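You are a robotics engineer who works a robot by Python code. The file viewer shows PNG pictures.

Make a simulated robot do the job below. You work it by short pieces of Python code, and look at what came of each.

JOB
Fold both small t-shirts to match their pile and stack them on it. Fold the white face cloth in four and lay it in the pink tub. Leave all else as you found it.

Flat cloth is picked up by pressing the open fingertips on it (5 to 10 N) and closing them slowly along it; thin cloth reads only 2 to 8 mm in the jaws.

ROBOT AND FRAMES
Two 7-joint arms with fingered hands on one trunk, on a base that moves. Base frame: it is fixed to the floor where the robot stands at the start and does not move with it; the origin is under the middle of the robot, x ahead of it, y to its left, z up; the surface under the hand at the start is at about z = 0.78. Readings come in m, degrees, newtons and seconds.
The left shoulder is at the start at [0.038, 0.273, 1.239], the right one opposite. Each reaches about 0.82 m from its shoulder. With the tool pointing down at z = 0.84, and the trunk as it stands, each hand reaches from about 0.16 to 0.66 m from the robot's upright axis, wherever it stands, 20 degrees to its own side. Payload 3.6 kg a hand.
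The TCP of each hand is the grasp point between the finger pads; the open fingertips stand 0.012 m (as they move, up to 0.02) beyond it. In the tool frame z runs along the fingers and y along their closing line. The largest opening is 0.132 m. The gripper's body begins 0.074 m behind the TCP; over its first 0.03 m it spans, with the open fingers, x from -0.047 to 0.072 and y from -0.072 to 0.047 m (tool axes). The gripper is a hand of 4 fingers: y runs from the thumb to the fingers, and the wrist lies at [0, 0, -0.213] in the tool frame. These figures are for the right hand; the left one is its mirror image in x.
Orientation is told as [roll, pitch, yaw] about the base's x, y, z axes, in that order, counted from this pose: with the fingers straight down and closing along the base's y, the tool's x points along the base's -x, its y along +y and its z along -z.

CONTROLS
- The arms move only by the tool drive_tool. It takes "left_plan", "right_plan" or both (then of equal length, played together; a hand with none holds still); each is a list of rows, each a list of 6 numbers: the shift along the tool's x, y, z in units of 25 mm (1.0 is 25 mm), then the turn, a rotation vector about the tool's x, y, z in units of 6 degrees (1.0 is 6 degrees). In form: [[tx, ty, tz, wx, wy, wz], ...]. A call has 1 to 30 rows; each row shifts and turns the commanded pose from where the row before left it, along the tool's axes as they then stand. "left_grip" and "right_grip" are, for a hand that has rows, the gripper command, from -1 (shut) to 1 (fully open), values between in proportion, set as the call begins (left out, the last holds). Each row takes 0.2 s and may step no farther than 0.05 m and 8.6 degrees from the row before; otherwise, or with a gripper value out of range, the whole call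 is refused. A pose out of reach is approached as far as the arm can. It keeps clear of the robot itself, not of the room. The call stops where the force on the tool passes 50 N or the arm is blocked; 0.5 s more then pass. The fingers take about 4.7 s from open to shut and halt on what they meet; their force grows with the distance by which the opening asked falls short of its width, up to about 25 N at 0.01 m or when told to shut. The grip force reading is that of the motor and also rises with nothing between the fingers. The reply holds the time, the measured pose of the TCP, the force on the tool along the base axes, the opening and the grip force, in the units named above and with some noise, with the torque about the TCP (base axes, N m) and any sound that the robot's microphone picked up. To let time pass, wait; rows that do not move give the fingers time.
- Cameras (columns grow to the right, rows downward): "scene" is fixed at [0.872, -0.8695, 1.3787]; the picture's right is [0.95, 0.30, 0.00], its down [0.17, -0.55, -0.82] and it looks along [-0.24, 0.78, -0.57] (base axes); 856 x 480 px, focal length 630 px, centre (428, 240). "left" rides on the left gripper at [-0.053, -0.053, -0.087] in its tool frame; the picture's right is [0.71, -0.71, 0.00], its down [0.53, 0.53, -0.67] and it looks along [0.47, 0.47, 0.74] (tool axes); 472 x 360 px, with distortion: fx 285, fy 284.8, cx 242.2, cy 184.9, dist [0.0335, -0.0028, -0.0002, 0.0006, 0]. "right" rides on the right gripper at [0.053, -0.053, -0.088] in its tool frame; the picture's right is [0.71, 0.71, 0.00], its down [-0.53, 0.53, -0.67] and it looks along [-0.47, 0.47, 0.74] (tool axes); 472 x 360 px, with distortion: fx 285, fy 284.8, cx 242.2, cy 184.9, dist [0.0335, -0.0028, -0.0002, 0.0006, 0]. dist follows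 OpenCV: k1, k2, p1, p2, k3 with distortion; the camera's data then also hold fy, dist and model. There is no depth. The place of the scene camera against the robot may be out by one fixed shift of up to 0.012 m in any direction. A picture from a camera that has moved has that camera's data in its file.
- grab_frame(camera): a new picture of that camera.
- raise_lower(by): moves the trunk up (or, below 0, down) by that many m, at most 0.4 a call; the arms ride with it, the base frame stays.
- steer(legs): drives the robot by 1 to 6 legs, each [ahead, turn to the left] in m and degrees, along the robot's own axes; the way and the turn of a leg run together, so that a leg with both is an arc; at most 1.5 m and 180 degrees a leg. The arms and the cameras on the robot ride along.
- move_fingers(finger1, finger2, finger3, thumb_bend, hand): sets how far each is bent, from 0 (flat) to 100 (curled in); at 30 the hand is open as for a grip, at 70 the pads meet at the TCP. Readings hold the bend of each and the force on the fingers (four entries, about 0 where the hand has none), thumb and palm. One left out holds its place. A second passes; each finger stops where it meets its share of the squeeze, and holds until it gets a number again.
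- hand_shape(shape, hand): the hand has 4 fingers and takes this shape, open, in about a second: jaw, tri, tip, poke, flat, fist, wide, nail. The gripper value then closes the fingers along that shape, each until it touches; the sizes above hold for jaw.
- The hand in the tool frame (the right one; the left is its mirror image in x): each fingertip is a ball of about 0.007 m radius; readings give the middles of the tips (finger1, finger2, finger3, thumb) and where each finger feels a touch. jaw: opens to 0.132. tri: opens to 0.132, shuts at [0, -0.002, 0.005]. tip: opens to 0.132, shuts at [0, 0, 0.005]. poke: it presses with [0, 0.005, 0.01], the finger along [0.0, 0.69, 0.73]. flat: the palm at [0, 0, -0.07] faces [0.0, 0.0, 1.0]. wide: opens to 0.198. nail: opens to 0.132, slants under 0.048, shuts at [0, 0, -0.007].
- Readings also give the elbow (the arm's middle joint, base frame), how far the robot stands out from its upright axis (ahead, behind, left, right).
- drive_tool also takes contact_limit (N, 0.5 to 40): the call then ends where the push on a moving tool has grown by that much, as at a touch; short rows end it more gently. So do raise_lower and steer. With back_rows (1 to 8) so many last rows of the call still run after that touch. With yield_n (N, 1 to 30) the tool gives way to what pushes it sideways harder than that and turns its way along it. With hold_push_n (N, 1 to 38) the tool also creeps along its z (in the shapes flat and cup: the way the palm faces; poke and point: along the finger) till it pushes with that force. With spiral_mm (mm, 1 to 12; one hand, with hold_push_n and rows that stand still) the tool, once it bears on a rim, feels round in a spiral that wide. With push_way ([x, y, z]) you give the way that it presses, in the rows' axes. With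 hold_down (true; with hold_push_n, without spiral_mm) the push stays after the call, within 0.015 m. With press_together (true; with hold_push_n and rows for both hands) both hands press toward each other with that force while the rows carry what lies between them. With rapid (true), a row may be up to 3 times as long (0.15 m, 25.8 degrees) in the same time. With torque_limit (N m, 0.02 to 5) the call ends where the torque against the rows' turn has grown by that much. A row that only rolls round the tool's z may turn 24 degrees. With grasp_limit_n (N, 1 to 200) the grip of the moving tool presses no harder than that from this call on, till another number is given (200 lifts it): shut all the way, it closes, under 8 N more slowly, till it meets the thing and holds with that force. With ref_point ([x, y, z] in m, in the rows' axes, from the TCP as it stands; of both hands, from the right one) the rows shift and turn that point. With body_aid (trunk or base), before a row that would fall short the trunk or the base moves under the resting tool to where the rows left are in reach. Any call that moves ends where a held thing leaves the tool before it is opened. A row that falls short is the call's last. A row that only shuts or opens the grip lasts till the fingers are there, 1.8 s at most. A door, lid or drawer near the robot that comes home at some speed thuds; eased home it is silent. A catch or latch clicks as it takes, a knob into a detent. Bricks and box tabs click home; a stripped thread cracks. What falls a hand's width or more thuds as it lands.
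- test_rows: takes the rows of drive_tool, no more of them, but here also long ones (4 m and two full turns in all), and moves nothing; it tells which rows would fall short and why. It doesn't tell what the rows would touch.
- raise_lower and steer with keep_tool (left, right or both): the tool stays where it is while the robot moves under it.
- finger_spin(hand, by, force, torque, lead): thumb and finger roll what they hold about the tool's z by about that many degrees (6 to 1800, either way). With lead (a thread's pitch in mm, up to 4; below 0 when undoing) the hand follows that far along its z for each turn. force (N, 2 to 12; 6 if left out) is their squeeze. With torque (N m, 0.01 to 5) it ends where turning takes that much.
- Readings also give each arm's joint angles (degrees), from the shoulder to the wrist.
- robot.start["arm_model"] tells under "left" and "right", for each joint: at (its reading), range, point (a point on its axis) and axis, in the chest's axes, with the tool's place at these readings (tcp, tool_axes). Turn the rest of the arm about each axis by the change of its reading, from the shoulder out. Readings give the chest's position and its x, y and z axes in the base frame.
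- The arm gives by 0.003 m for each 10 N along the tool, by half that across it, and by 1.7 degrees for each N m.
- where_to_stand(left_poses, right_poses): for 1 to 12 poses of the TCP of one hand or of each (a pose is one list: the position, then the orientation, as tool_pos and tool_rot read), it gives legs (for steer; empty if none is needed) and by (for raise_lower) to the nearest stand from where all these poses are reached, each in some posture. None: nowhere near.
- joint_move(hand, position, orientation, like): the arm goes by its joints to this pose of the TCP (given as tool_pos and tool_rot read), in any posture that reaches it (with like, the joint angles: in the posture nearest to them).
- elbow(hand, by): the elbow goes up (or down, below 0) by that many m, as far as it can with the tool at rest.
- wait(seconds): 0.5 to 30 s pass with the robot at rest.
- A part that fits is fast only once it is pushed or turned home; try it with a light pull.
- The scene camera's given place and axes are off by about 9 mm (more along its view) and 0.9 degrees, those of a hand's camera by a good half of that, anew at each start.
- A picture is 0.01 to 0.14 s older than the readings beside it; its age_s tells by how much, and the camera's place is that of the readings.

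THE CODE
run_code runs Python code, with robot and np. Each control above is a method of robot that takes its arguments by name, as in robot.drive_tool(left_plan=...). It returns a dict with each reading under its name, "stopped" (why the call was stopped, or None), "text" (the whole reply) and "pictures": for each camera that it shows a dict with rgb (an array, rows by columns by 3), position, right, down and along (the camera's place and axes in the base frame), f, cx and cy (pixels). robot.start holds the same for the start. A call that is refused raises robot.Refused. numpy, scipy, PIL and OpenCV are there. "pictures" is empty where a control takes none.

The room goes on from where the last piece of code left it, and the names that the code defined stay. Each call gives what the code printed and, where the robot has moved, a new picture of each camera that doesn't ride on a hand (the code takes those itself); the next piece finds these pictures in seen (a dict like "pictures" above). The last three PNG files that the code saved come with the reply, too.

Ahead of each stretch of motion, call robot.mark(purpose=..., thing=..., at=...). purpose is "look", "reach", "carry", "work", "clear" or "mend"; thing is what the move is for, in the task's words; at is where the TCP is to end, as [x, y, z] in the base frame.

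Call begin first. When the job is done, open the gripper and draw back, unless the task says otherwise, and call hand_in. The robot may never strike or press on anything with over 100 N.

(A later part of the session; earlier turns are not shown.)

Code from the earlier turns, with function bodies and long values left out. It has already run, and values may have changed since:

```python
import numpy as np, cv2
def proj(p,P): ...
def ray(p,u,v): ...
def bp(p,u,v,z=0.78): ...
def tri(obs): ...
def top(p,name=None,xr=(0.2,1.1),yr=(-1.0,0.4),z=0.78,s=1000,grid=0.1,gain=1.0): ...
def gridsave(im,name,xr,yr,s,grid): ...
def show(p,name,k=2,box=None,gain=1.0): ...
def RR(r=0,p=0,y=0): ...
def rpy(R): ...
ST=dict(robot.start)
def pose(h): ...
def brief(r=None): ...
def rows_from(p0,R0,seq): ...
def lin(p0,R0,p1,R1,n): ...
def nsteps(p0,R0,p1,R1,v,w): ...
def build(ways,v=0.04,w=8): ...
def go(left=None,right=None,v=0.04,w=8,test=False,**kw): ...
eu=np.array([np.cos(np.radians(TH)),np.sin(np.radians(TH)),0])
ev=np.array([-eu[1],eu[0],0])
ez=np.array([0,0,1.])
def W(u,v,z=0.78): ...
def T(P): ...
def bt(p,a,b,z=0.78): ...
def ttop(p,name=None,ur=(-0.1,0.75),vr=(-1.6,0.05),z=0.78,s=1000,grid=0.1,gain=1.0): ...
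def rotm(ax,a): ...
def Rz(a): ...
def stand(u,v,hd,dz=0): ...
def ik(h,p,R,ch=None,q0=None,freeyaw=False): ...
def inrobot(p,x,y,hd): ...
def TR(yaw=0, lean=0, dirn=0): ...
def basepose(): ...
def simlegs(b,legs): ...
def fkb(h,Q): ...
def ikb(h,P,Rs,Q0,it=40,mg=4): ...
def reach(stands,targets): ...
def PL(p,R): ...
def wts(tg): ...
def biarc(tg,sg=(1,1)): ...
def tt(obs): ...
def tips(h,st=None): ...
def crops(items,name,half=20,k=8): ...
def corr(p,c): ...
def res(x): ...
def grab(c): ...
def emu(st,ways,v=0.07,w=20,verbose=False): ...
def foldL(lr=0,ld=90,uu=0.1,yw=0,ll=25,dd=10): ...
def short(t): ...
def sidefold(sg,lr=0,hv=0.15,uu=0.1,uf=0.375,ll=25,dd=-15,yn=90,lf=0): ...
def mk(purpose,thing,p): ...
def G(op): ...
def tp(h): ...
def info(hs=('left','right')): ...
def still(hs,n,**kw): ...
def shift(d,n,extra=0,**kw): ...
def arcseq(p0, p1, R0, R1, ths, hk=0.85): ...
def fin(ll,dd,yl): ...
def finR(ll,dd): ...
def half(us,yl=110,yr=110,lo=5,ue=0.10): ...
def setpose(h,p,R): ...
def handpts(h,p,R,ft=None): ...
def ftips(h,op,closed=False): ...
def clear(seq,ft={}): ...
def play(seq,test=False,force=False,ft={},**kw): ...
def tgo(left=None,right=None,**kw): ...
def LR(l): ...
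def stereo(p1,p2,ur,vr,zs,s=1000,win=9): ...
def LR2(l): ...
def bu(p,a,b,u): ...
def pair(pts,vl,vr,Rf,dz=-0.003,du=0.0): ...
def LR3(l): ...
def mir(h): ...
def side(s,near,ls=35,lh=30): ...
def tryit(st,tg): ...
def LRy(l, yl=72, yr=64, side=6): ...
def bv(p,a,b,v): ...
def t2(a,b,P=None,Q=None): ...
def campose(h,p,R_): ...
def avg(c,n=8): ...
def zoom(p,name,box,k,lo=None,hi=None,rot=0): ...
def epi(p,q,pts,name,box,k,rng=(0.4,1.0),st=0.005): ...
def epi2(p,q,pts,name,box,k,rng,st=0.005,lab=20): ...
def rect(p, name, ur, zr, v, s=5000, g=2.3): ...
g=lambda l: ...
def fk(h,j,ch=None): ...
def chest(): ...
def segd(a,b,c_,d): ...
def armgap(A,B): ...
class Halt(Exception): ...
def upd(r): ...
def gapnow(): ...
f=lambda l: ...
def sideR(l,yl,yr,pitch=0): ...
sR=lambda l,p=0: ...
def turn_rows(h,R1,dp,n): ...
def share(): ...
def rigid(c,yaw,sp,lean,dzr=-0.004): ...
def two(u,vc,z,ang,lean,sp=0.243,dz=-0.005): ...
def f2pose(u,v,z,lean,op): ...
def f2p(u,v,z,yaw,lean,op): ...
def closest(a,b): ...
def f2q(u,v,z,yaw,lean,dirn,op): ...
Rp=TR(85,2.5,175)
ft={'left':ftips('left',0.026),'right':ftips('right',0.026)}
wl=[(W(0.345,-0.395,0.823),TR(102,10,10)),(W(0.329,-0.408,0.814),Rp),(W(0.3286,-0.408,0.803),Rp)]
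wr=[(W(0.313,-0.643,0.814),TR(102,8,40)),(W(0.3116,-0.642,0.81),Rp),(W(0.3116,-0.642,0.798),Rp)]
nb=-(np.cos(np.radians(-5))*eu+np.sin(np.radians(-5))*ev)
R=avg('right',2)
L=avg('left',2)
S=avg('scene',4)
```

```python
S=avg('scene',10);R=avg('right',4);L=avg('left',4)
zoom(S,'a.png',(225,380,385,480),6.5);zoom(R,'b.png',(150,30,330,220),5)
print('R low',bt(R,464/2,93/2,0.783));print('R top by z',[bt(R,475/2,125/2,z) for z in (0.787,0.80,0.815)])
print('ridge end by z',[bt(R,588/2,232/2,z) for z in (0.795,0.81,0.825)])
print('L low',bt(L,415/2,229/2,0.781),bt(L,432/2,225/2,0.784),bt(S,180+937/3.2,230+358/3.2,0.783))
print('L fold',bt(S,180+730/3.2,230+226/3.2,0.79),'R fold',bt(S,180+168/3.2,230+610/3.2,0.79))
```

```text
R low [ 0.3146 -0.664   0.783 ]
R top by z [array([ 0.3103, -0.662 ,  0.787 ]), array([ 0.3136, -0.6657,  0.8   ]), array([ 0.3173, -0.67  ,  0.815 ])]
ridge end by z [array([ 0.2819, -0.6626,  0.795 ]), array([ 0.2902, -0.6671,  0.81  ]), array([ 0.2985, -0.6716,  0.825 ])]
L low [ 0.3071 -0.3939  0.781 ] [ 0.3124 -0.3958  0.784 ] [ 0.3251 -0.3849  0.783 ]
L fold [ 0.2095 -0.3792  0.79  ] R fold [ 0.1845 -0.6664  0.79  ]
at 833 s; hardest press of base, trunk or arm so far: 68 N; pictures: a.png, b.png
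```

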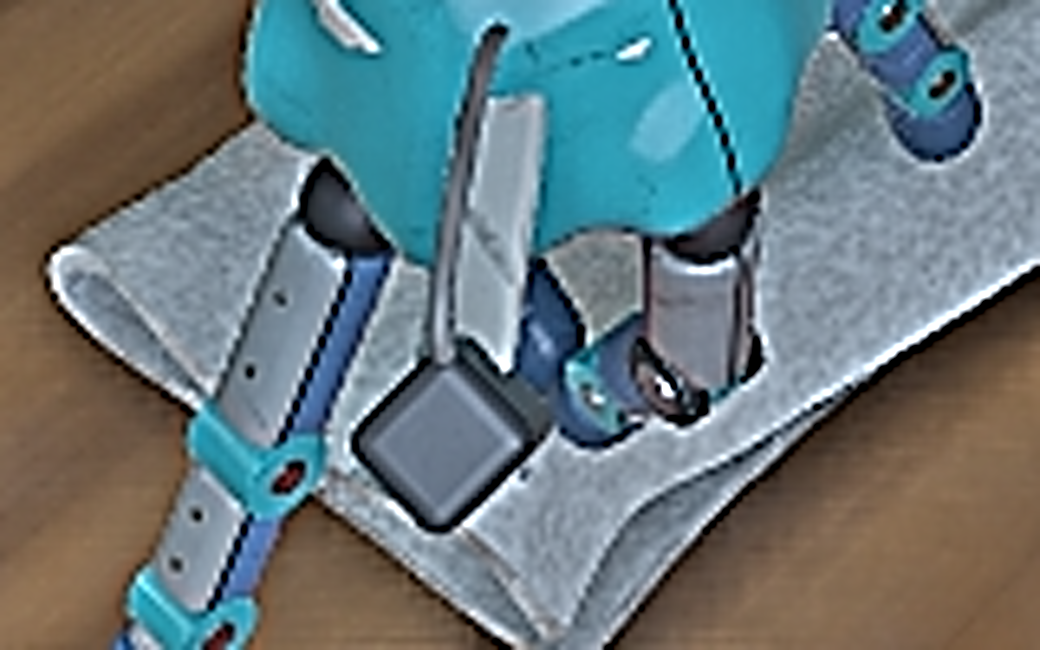

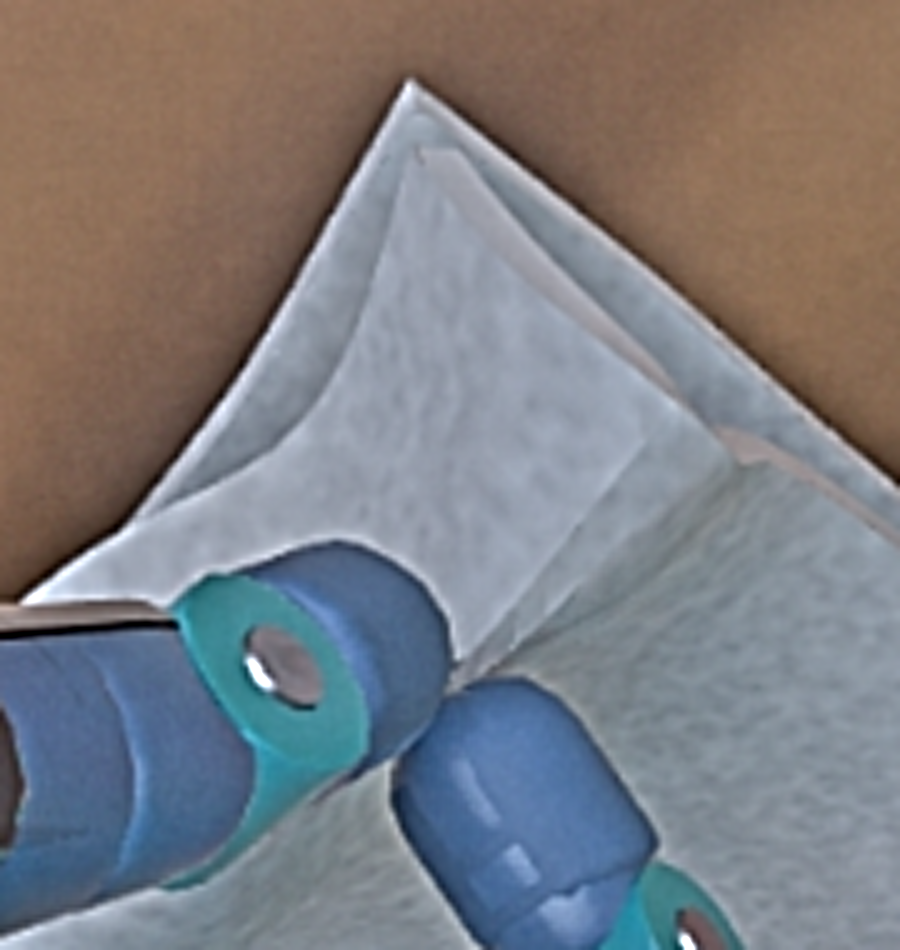

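```python
zoom(S,'a.png',(410,290,510,380),9);zoom(L,'b.png',(150,80,300,220),6)
print(tt([(L,423/2,227/2),(S,180+937/3.2,230+358/3.2)]))
print(tt([(L,492/2,202/2),(S,180+937/3.2,230+358/3.2)]))
for nm,P in dict(lowold=W(0.337,-0.3867,0.783),tcp=pose('left')[0]).items(): print(nm,proj(L,P),proj(S,P))
```

```text
(array([ 0.323, -0.391,  0.793]), [[np.float64(8.4), np.float64(-12.7)], [np.float64(-3.7), np.float64(-3.7)]])
(array([ 0.333, -0.398,  0.799]), [[np.float64(0.5), np.float64(-0.8)], [np.float64(-0.2), np.float64(-0.2)]])
lowold [232.59080651  60.70739687] [479.49798645 346.5817288 ]
tcp [227.82236423 179.23382781] [457.11436603 322.58852483]
at 833 s; hardest press of base, trunk or arm so far: 68 N; pictures: a.png, b.png
```

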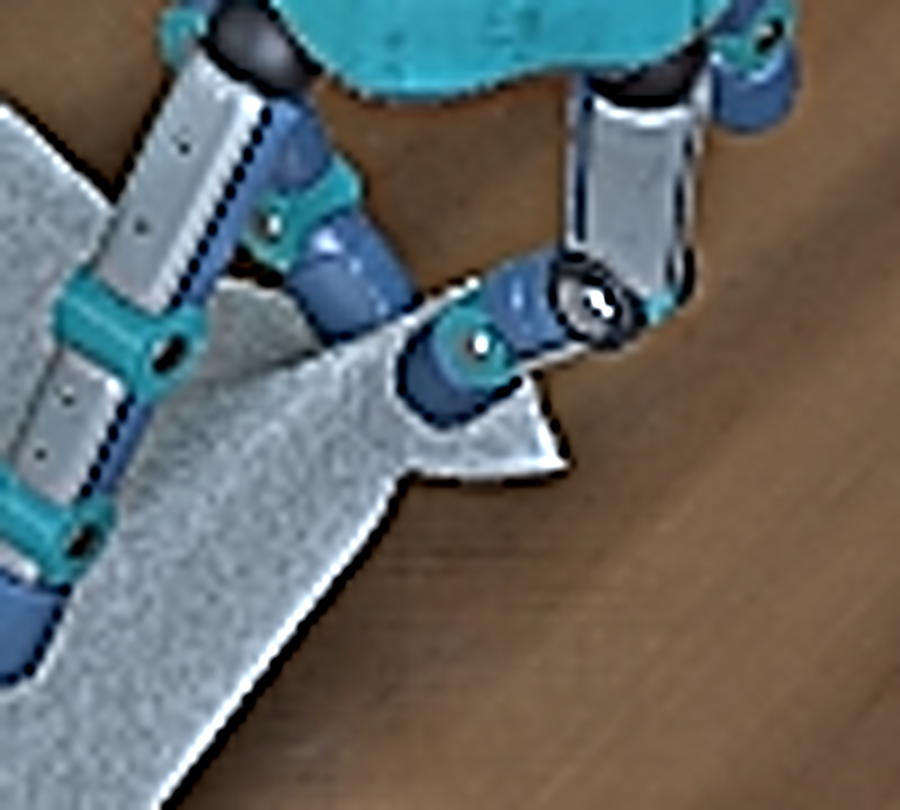

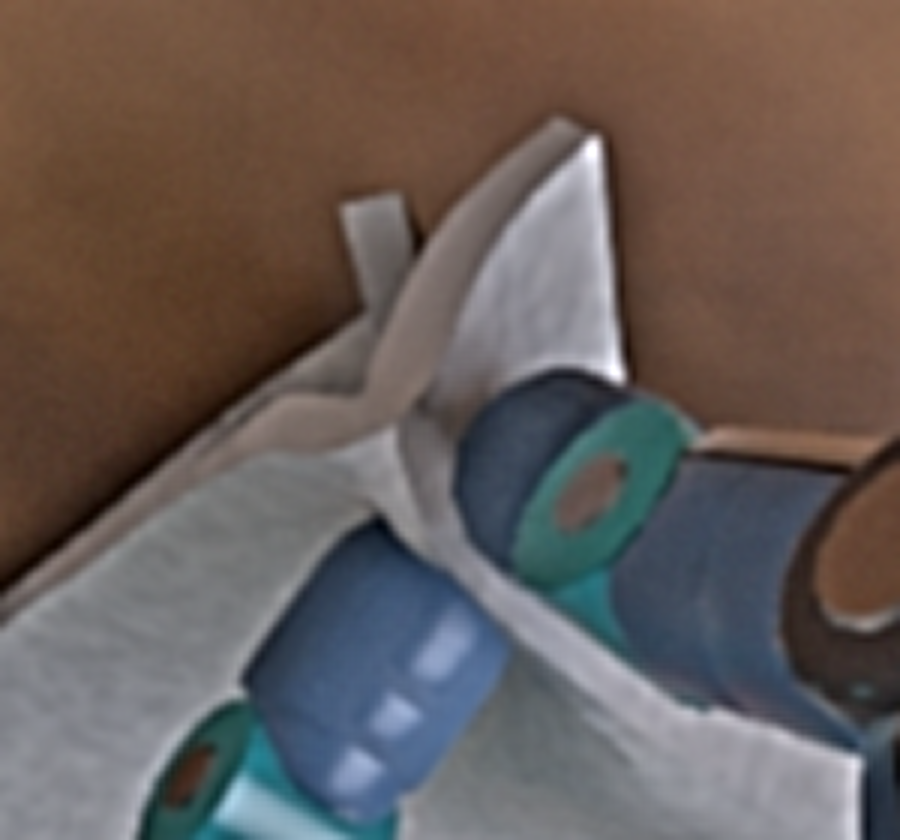

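```python
r=tgo(left=[(W(0.308,-0.406,0.812),None),(W(0.302,-0.4055,0.803),None)],right=[(W(0.296,-0.6405,0.818),None),(W(0.293,-0.640,0.814),None)],v=0.005)
L=avg('left',2);zoom(L,'a.png',(130,60,310,230),5)
r=still(['left'],4,hold_push_n=2.5)
r=shift({'left':-0.011*nb},4,extra=1,hold_push_n=2.5,left_grip=G(0.028));info()
R=avg('right',2);L=avg('left',2);show(R,'b.png',2);show(L,'c.png',2,gain=1.3)
```

```text
clear hands 0.060 lowL 0.790 lowR 0.801 wall 0.321 back 0.286
Traceback (most recent call last):
  File "code3", line 52, in go
    return play(build(ways,v,w),test,**kw)
  File "code53", line 36, in play
    return _play(seq,test,**kw)
  File "code3", line 47, in play
    r=upd(robot.drive_tool(**{h+'_plan':rows[h][i:i+30] for h in rows},**kw))
  File "code208", line 5, in upd
    if r.get('stopped'): raise Halt(r['stopped'])
                         ^^^^^^^^^^^^^^^^^^^^^^^^
Halt: stopped in row 7 (right hand): the held thing left the tool; the commanded pose is now the measured one
at 839 s; hardest press of base, trunk or arm so far: 68 N; pictures: scene
```

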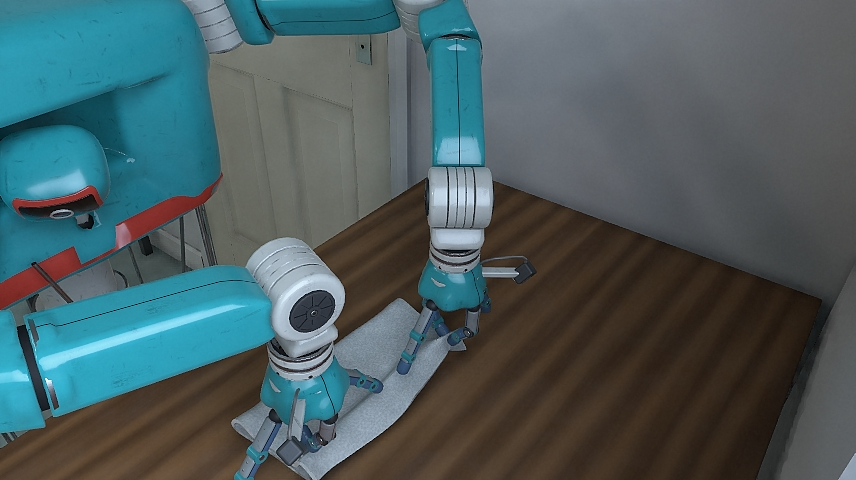

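```python
info()
R=avg('right',3);L=avg('left',3);S=avg('scene',6);show(R,'b.png',2);show(L,'c.png',2,gain=1.3);zoom(S,'a.png',(180,230,520,480),3.2)
```

```text
left [ 0.3031 -0.4047  0.8034] F [0.6, 0.4, 1.5] gap 0.0048 gf 24.8 ff [0.1, 0.1, 0.1, 0.0, 0.0, 0.0] j [  94   47 -110   88  -75   59   45]
right [ 0.2925 -0.6401  0.8132] F [0.4, -0.2, 0.2] gap 0.0 gf 0.0 ff [0.0, 0.0, 0.0, 0.0, 0.1, 0.0] j [ 80  20 -75  75 -98  84  78]
at 840 s; hardest press of base, trunk or arm so far: 68 N; pictures: b.png, c.png, a.png
```

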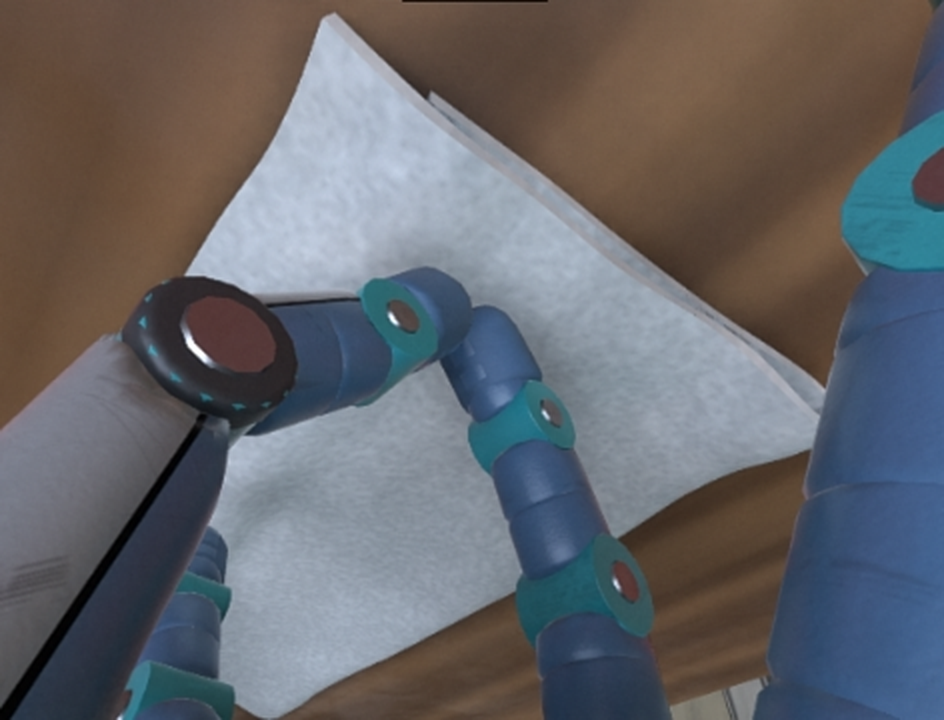

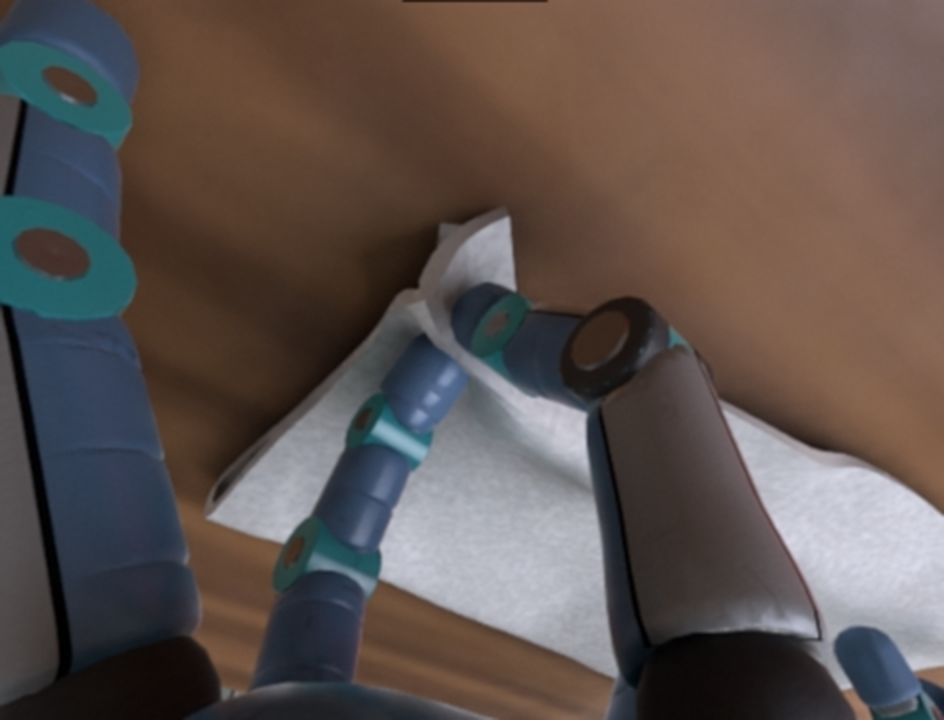

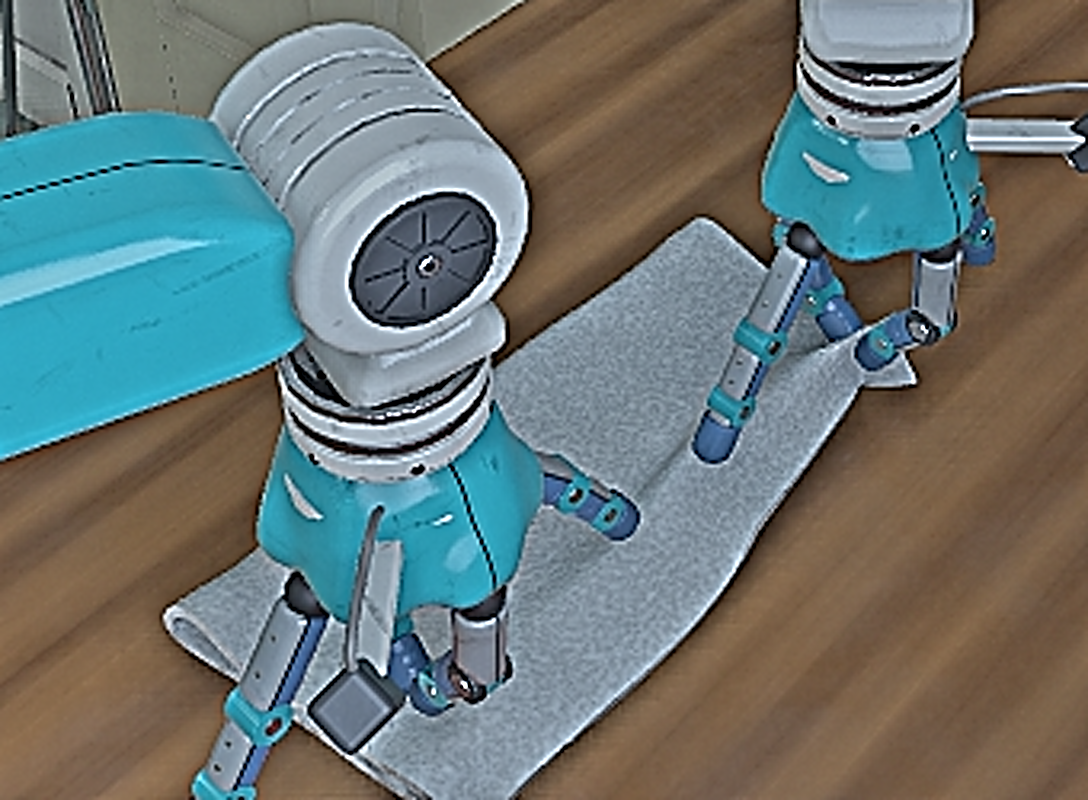

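```python
r=still(['left'],3,hold_push_n=2.5)
r=shift({'left':-0.012*nb},5,extra=1,hold_push_n=2.5,left_grip=G(0.028));info()
R=avg('right',3);L=avg('left',3);S=avg('scene',6);show(L,'c.png',2,gain=1.3)
ttop(S,'a.png',ur=(0.13,0.40),vr=(-0.72,-0.33),z=0.788,s=2600,grid=0.025,gain=1.3)
print('R top',bt(R,330/2,15/2,0.787),'R low',bt(R,430/2,92/2,0.781))
```

```text
left [ 0.315  -0.4058  0.8015] F [-0.2, 0.7, 1.1] gap 0.0282 gf 0.0 ff [0.0, 0.1, 0.0, 0.1, 0.1, 0.1] j [  94   45 -109   84  -74   60   42]
right [ 0.2925 -0.6401  0.8134] F [0.1, -0.4, 0.2] gap 0.0 gf 3.2 ff [0.1, 0.0, 0.0, 0.0, 0.1, 0.1] j [ 80  20 -75  75 -98  84  78]
R top [ 0.333 -0.663  0.787] R low [ 0.3146 -0.6621  0.781 ]
at 843 s; hardest press of base, trunk or arm so far: 68 N; pictures: scene, c.png, a.png
```

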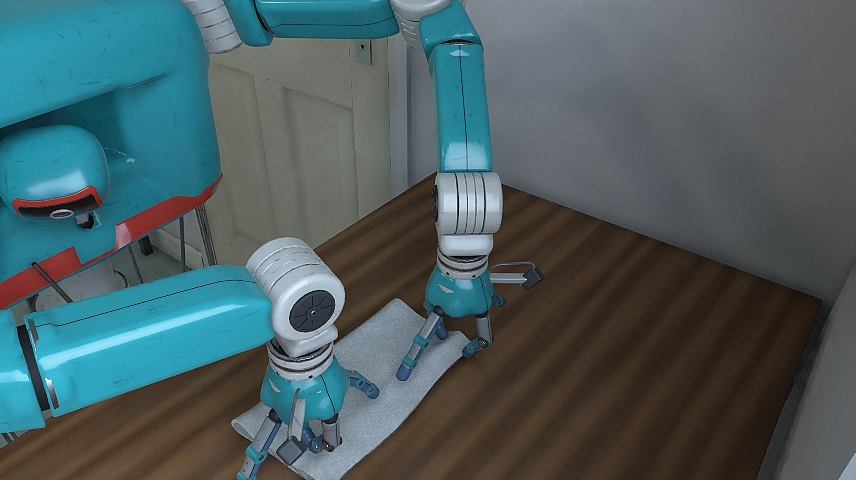

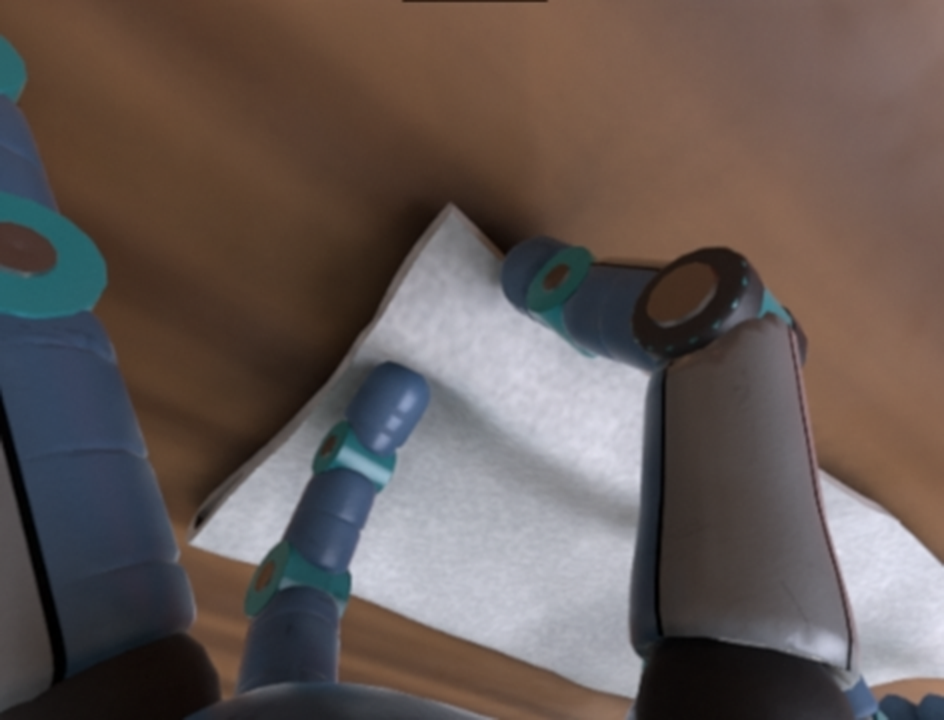

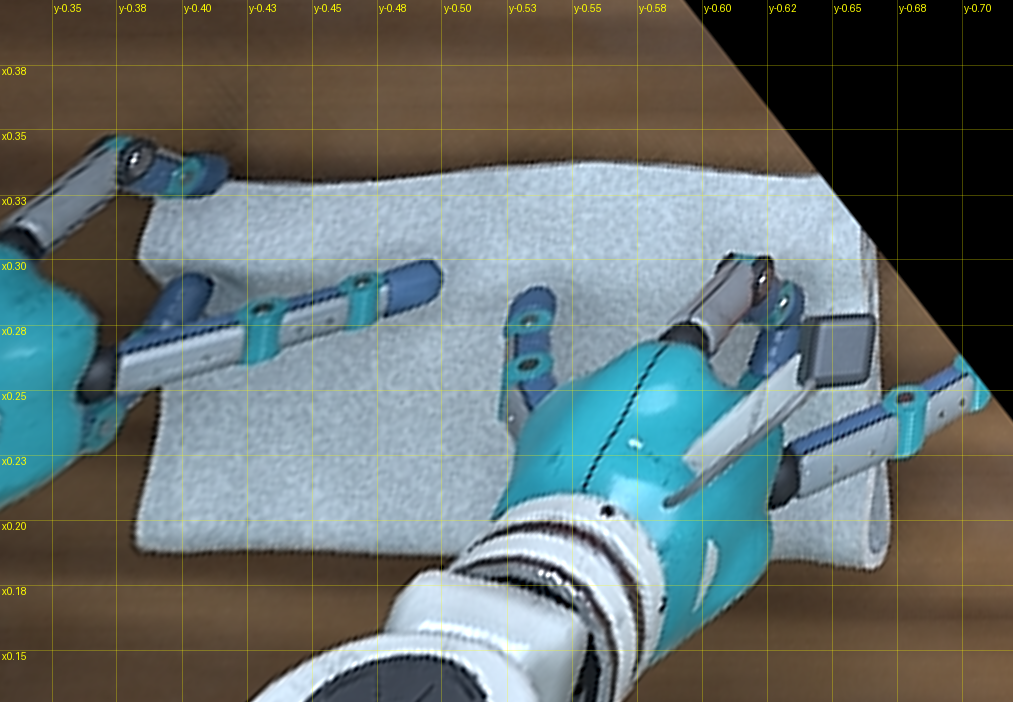

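```python
mk('reach','white face cloth',W(0.255,-0.527,0.795))
ft={'left':ftips('left',0.028),'right':ftips('right',0.052)}
wl=[(W(0.317,-0.402,0.83),None),(W(0.30,-0.335,0.86),TR(95,6,-90)),(W(0.29,-0.30,0.87),TR(105,14,-80))]
wr=[(W(0.29,-0.638,0.835),TR(92)),(W(0.272,-0.59,0.85),TR(135)),(W(0.255,-0.529,0.845),TR(179.5))]
dn=[(W(0.255,-0.527,0.79),TR(179.5))]
print(go(left=wl+[wl[-1]],right=wr+dn,v=0.02,w=8,test=True,ft=ft)['text'].split('\n')[0])
```

```text
clear hands 0.034 lowL 0.793 lowR 0.778 wall 0.181 back 0.281
every row is in reach
left fingertips at the last pose, as now bent (base frame): [[0.754, -0.084, 0.854], [0.724, -0.174, 0.866], [0.737, -0.266, 0.903], [0.766, -0.178, 0.865]]
right fingertips at the last pose, as now bent (base frame): [[0.714, -0.406, 0.792], [0.631, -0.381, 0.784], [0.553, -0.345, 0.792], [0.635, -0.372, 0.787]]
every row is in reach
at 843 s; hardest press of base, trunk or arm so far: 68 N; pictures: scene
```

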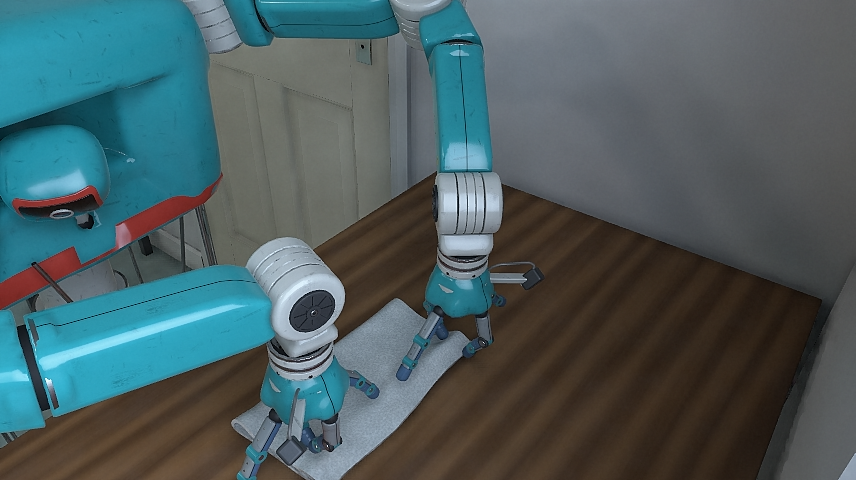

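```python
r=go(left=wl,right=wr,v=0.02,w=8,ft=ft,right_grip=G(0.052));info();print(gapnow(),T(ST['left_elbow']))
R=avg('right',3);L=avg('left',4);S=avg('scene',8);show(L,'c.png',2,gain=1.3);show(R,'b.png',2)
ttop(S,'a.png',ur=(0.13,0.40),vr=(-0.72,-0.33),z=0.788,s=2600,grid=0.025,gain=1.3)
```

```text
left [ 0.2899 -0.2998  0.8705] F [0.7, 0.4, 0.4] gap 0.0275 gf 0.2 ff [0.0, 0.0, 0.0, 0.1, 0.0, 0.0] j [  92   73 -105   96  -65   56   41]
right [ 0.2549 -0.5287  0.8454] F [-0.1, -0.8, 0.1] gap 0.0518 gf 0.1 ff [0.0, 0.0, 0.0, 0.1, 0.0, 0.0] j [ 90   3 -77  62 -94  84 -10]
0.257 [ 0.04213068 -0.13049906  1.196     ]
at 846 s; hardest press of base, trunk or arm so far: 68 N; pictures: scene, c.png, b.png, a.png
```

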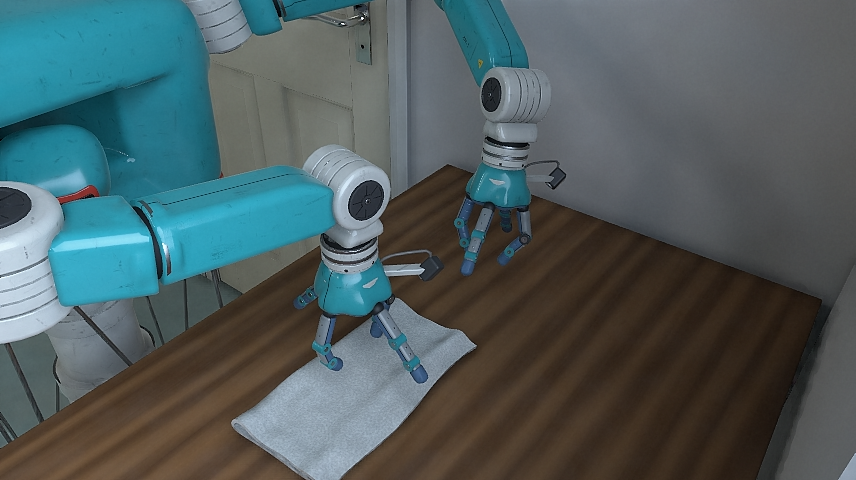

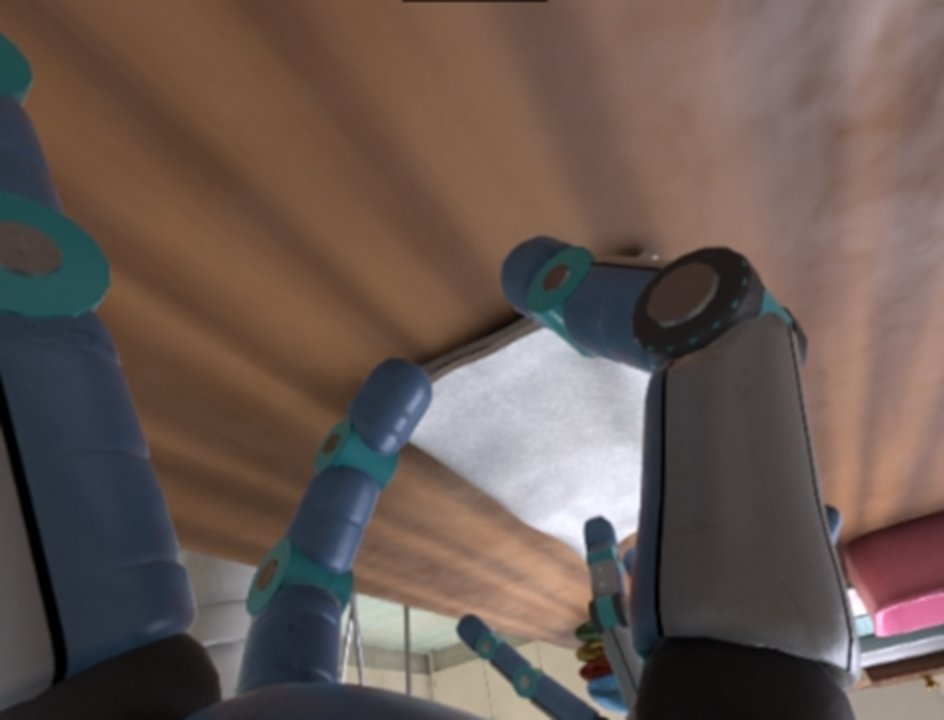

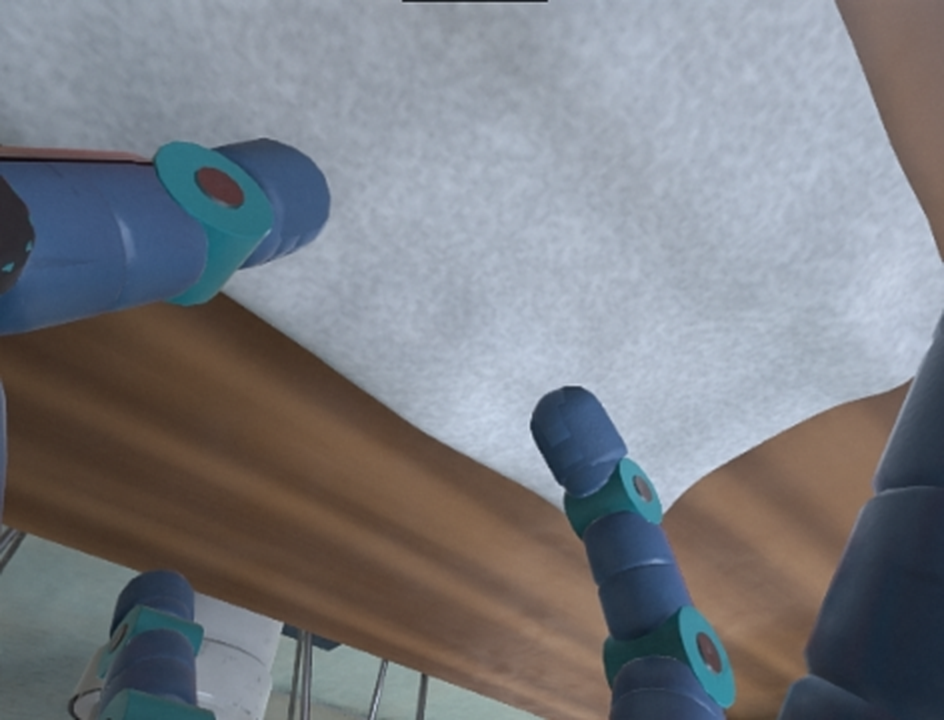

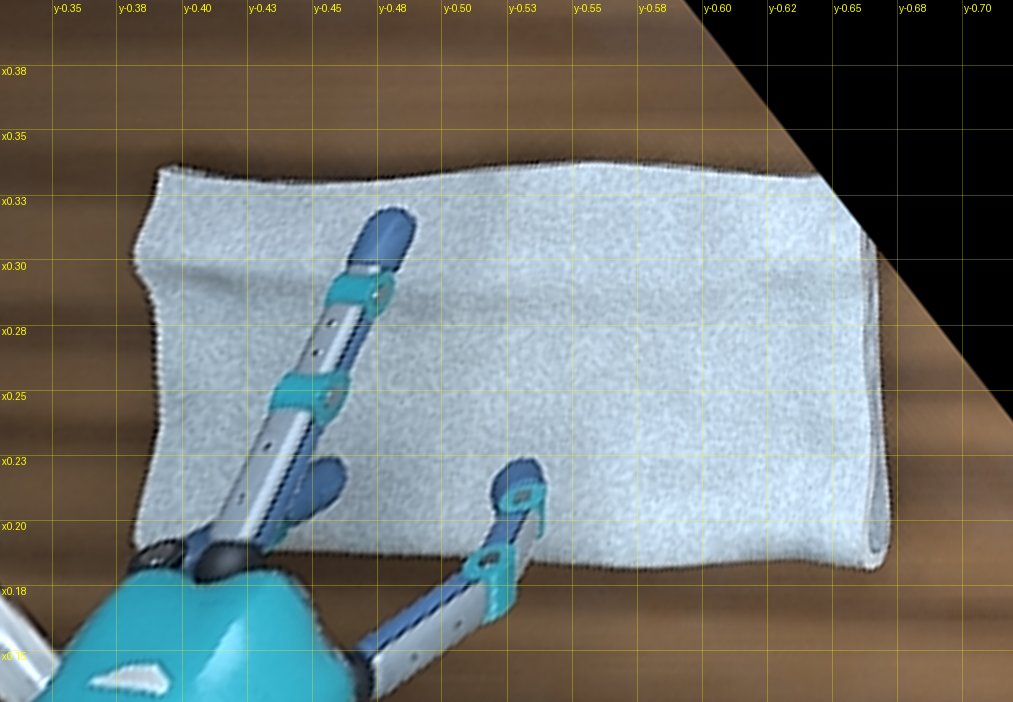

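```python
mk('work','white face cloth',W(0.255,-0.528,0.795))
r=tgo(right=[(W(0.255,-0.528,0.815),TR(179.5)),(W(0.255,-0.528,0.80),TR(179.5))],v=[0.018,0.01],ft=ft)
r=still(['right'],7,hold_push_n=8);info(['right'])
r=still(['right'],12,hold_push_n=8,right_grip=-1);info(['right'])
R=avg('right',3);L=avg('left',3);S=avg('scene',5);show(L,'c.png',2,gain=1.3);show(R,'b.png',2);zoom(S,'a.png',(200,250,500,480),3.5)
```

```text
clear hands 0.053 lowL 0.847 lowR 0.788 wall 0.181 back 0.334
right [ 0.2554 -0.5283  0.7945] F [-0.3, -0.8, 8.3] gap 0.0515 gf 0.1 ff [0.0, 0.0, 0.1, 0.0, 0.0, 0.0] j [ 86   0 -81  57 -97  79 -12]
right [ 0.2551 -0.5273  0.7932] F [0.2, -0.4, 7.9] gap 0.0106 gf 25.9 ff [0.0, 0.0, 0.1, 0.0, 0.0, 0.0] j [ 86   0 -81  57 -97  79 -12]
at 854 s; hardest press of base, trunk or arm so far: 68 N; pictures: scene, c.png, b.png, a.png
```

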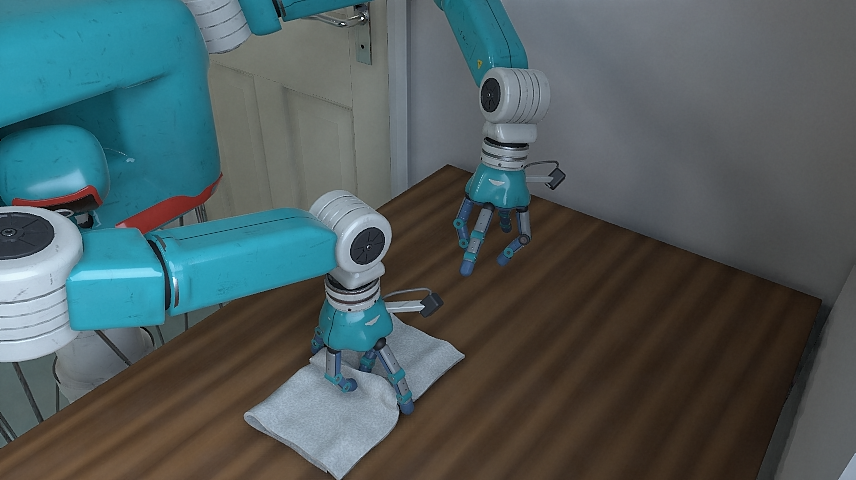

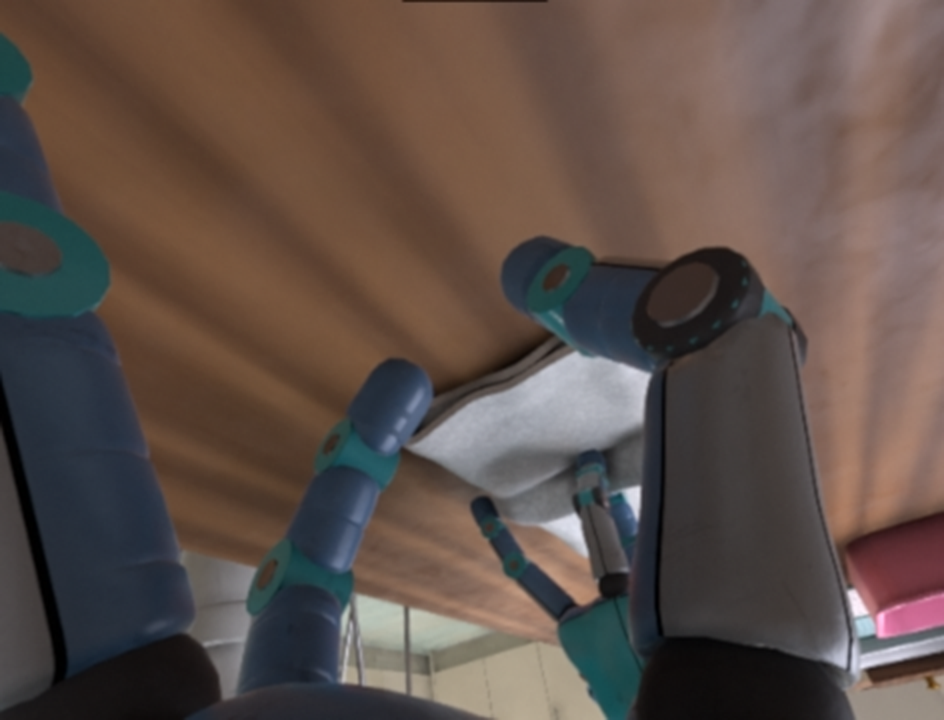

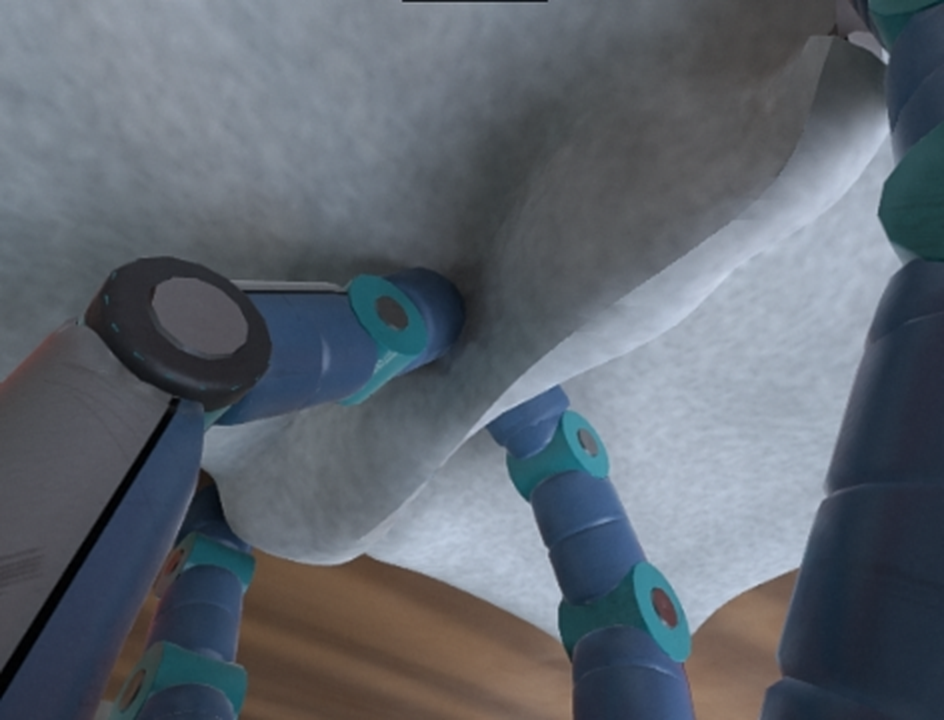

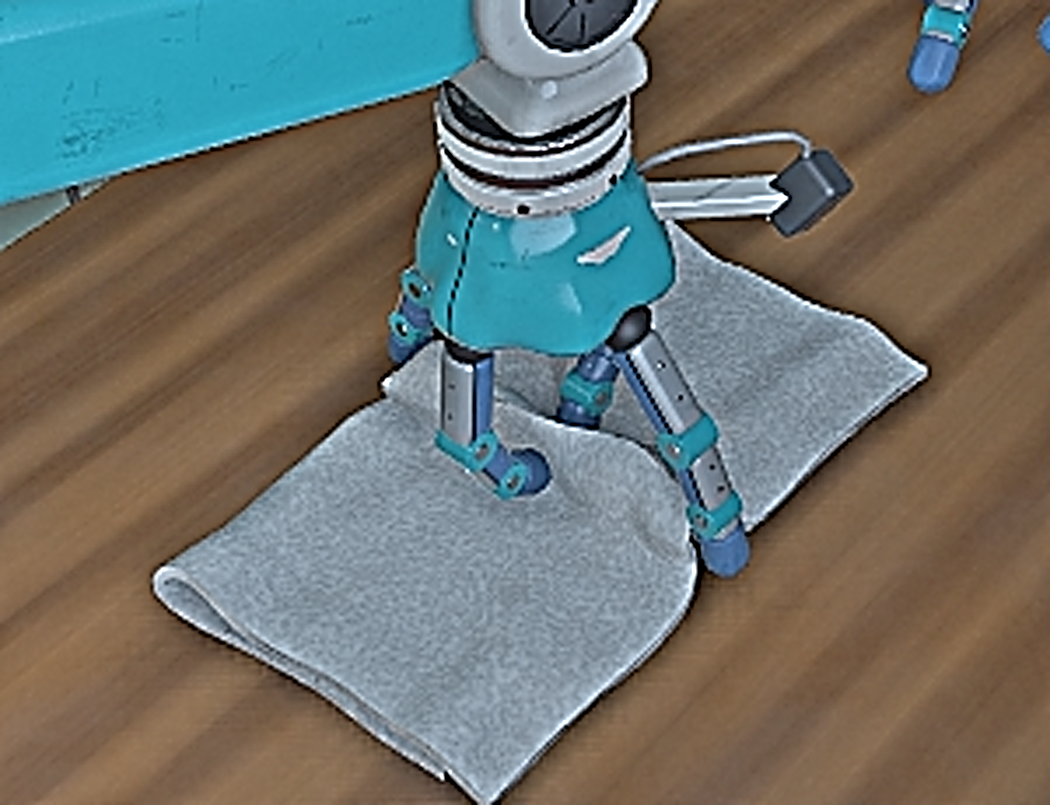

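```python
mk('work','white face cloth',W(0.255,-0.53,0.945))
r=tgo(right=[(W(0.255,-0.528,0.855),None)],v=0.01);info(['right'])
S=avg('scene',2);zoom(S,'a.png',(200,200,500,480),3.2)
r=tgo(right=[(W(0.255,-0.535,0.945),None)],v=0.014);info(['right']);print(gapnow())
L=avg('left',3);S=avg('scene',5);show(L,'c.png',2,gain=1.3);zoom(S,'b.png',(200,200,500,480),3.2)
```

```text
clear hands 0.052 lowL 0.846 lowR 0.785 wall 0.181 back 0.341
right [ 0.2548 -0.5291  0.8515] F [0.1, -0.3, -0.3] gap 0.0106 gf 24.8 ff [0.1, 0.0, 0.1, 0.0, 0.0, 0.0] j [ 91   3 -77  62 -93  84 -10]
clear hands 0.070 lowL 0.846 lowR 0.845 wall 0.181 back 0.340
right [ 0.2546 -0.5348  0.9451] F [0.0, -0.4, -0.5] gap 0.0106 gf 25.1 ff [0.1, 0.1, 0.0, 0.0, 0.0, 0.0] j [ 99   8 -72  66 -88  92  -8]
0.273
at 860 s; hardest press of base, trunk or arm so far: 68 N; pictures: scene, a.png, c.png, b.png
```

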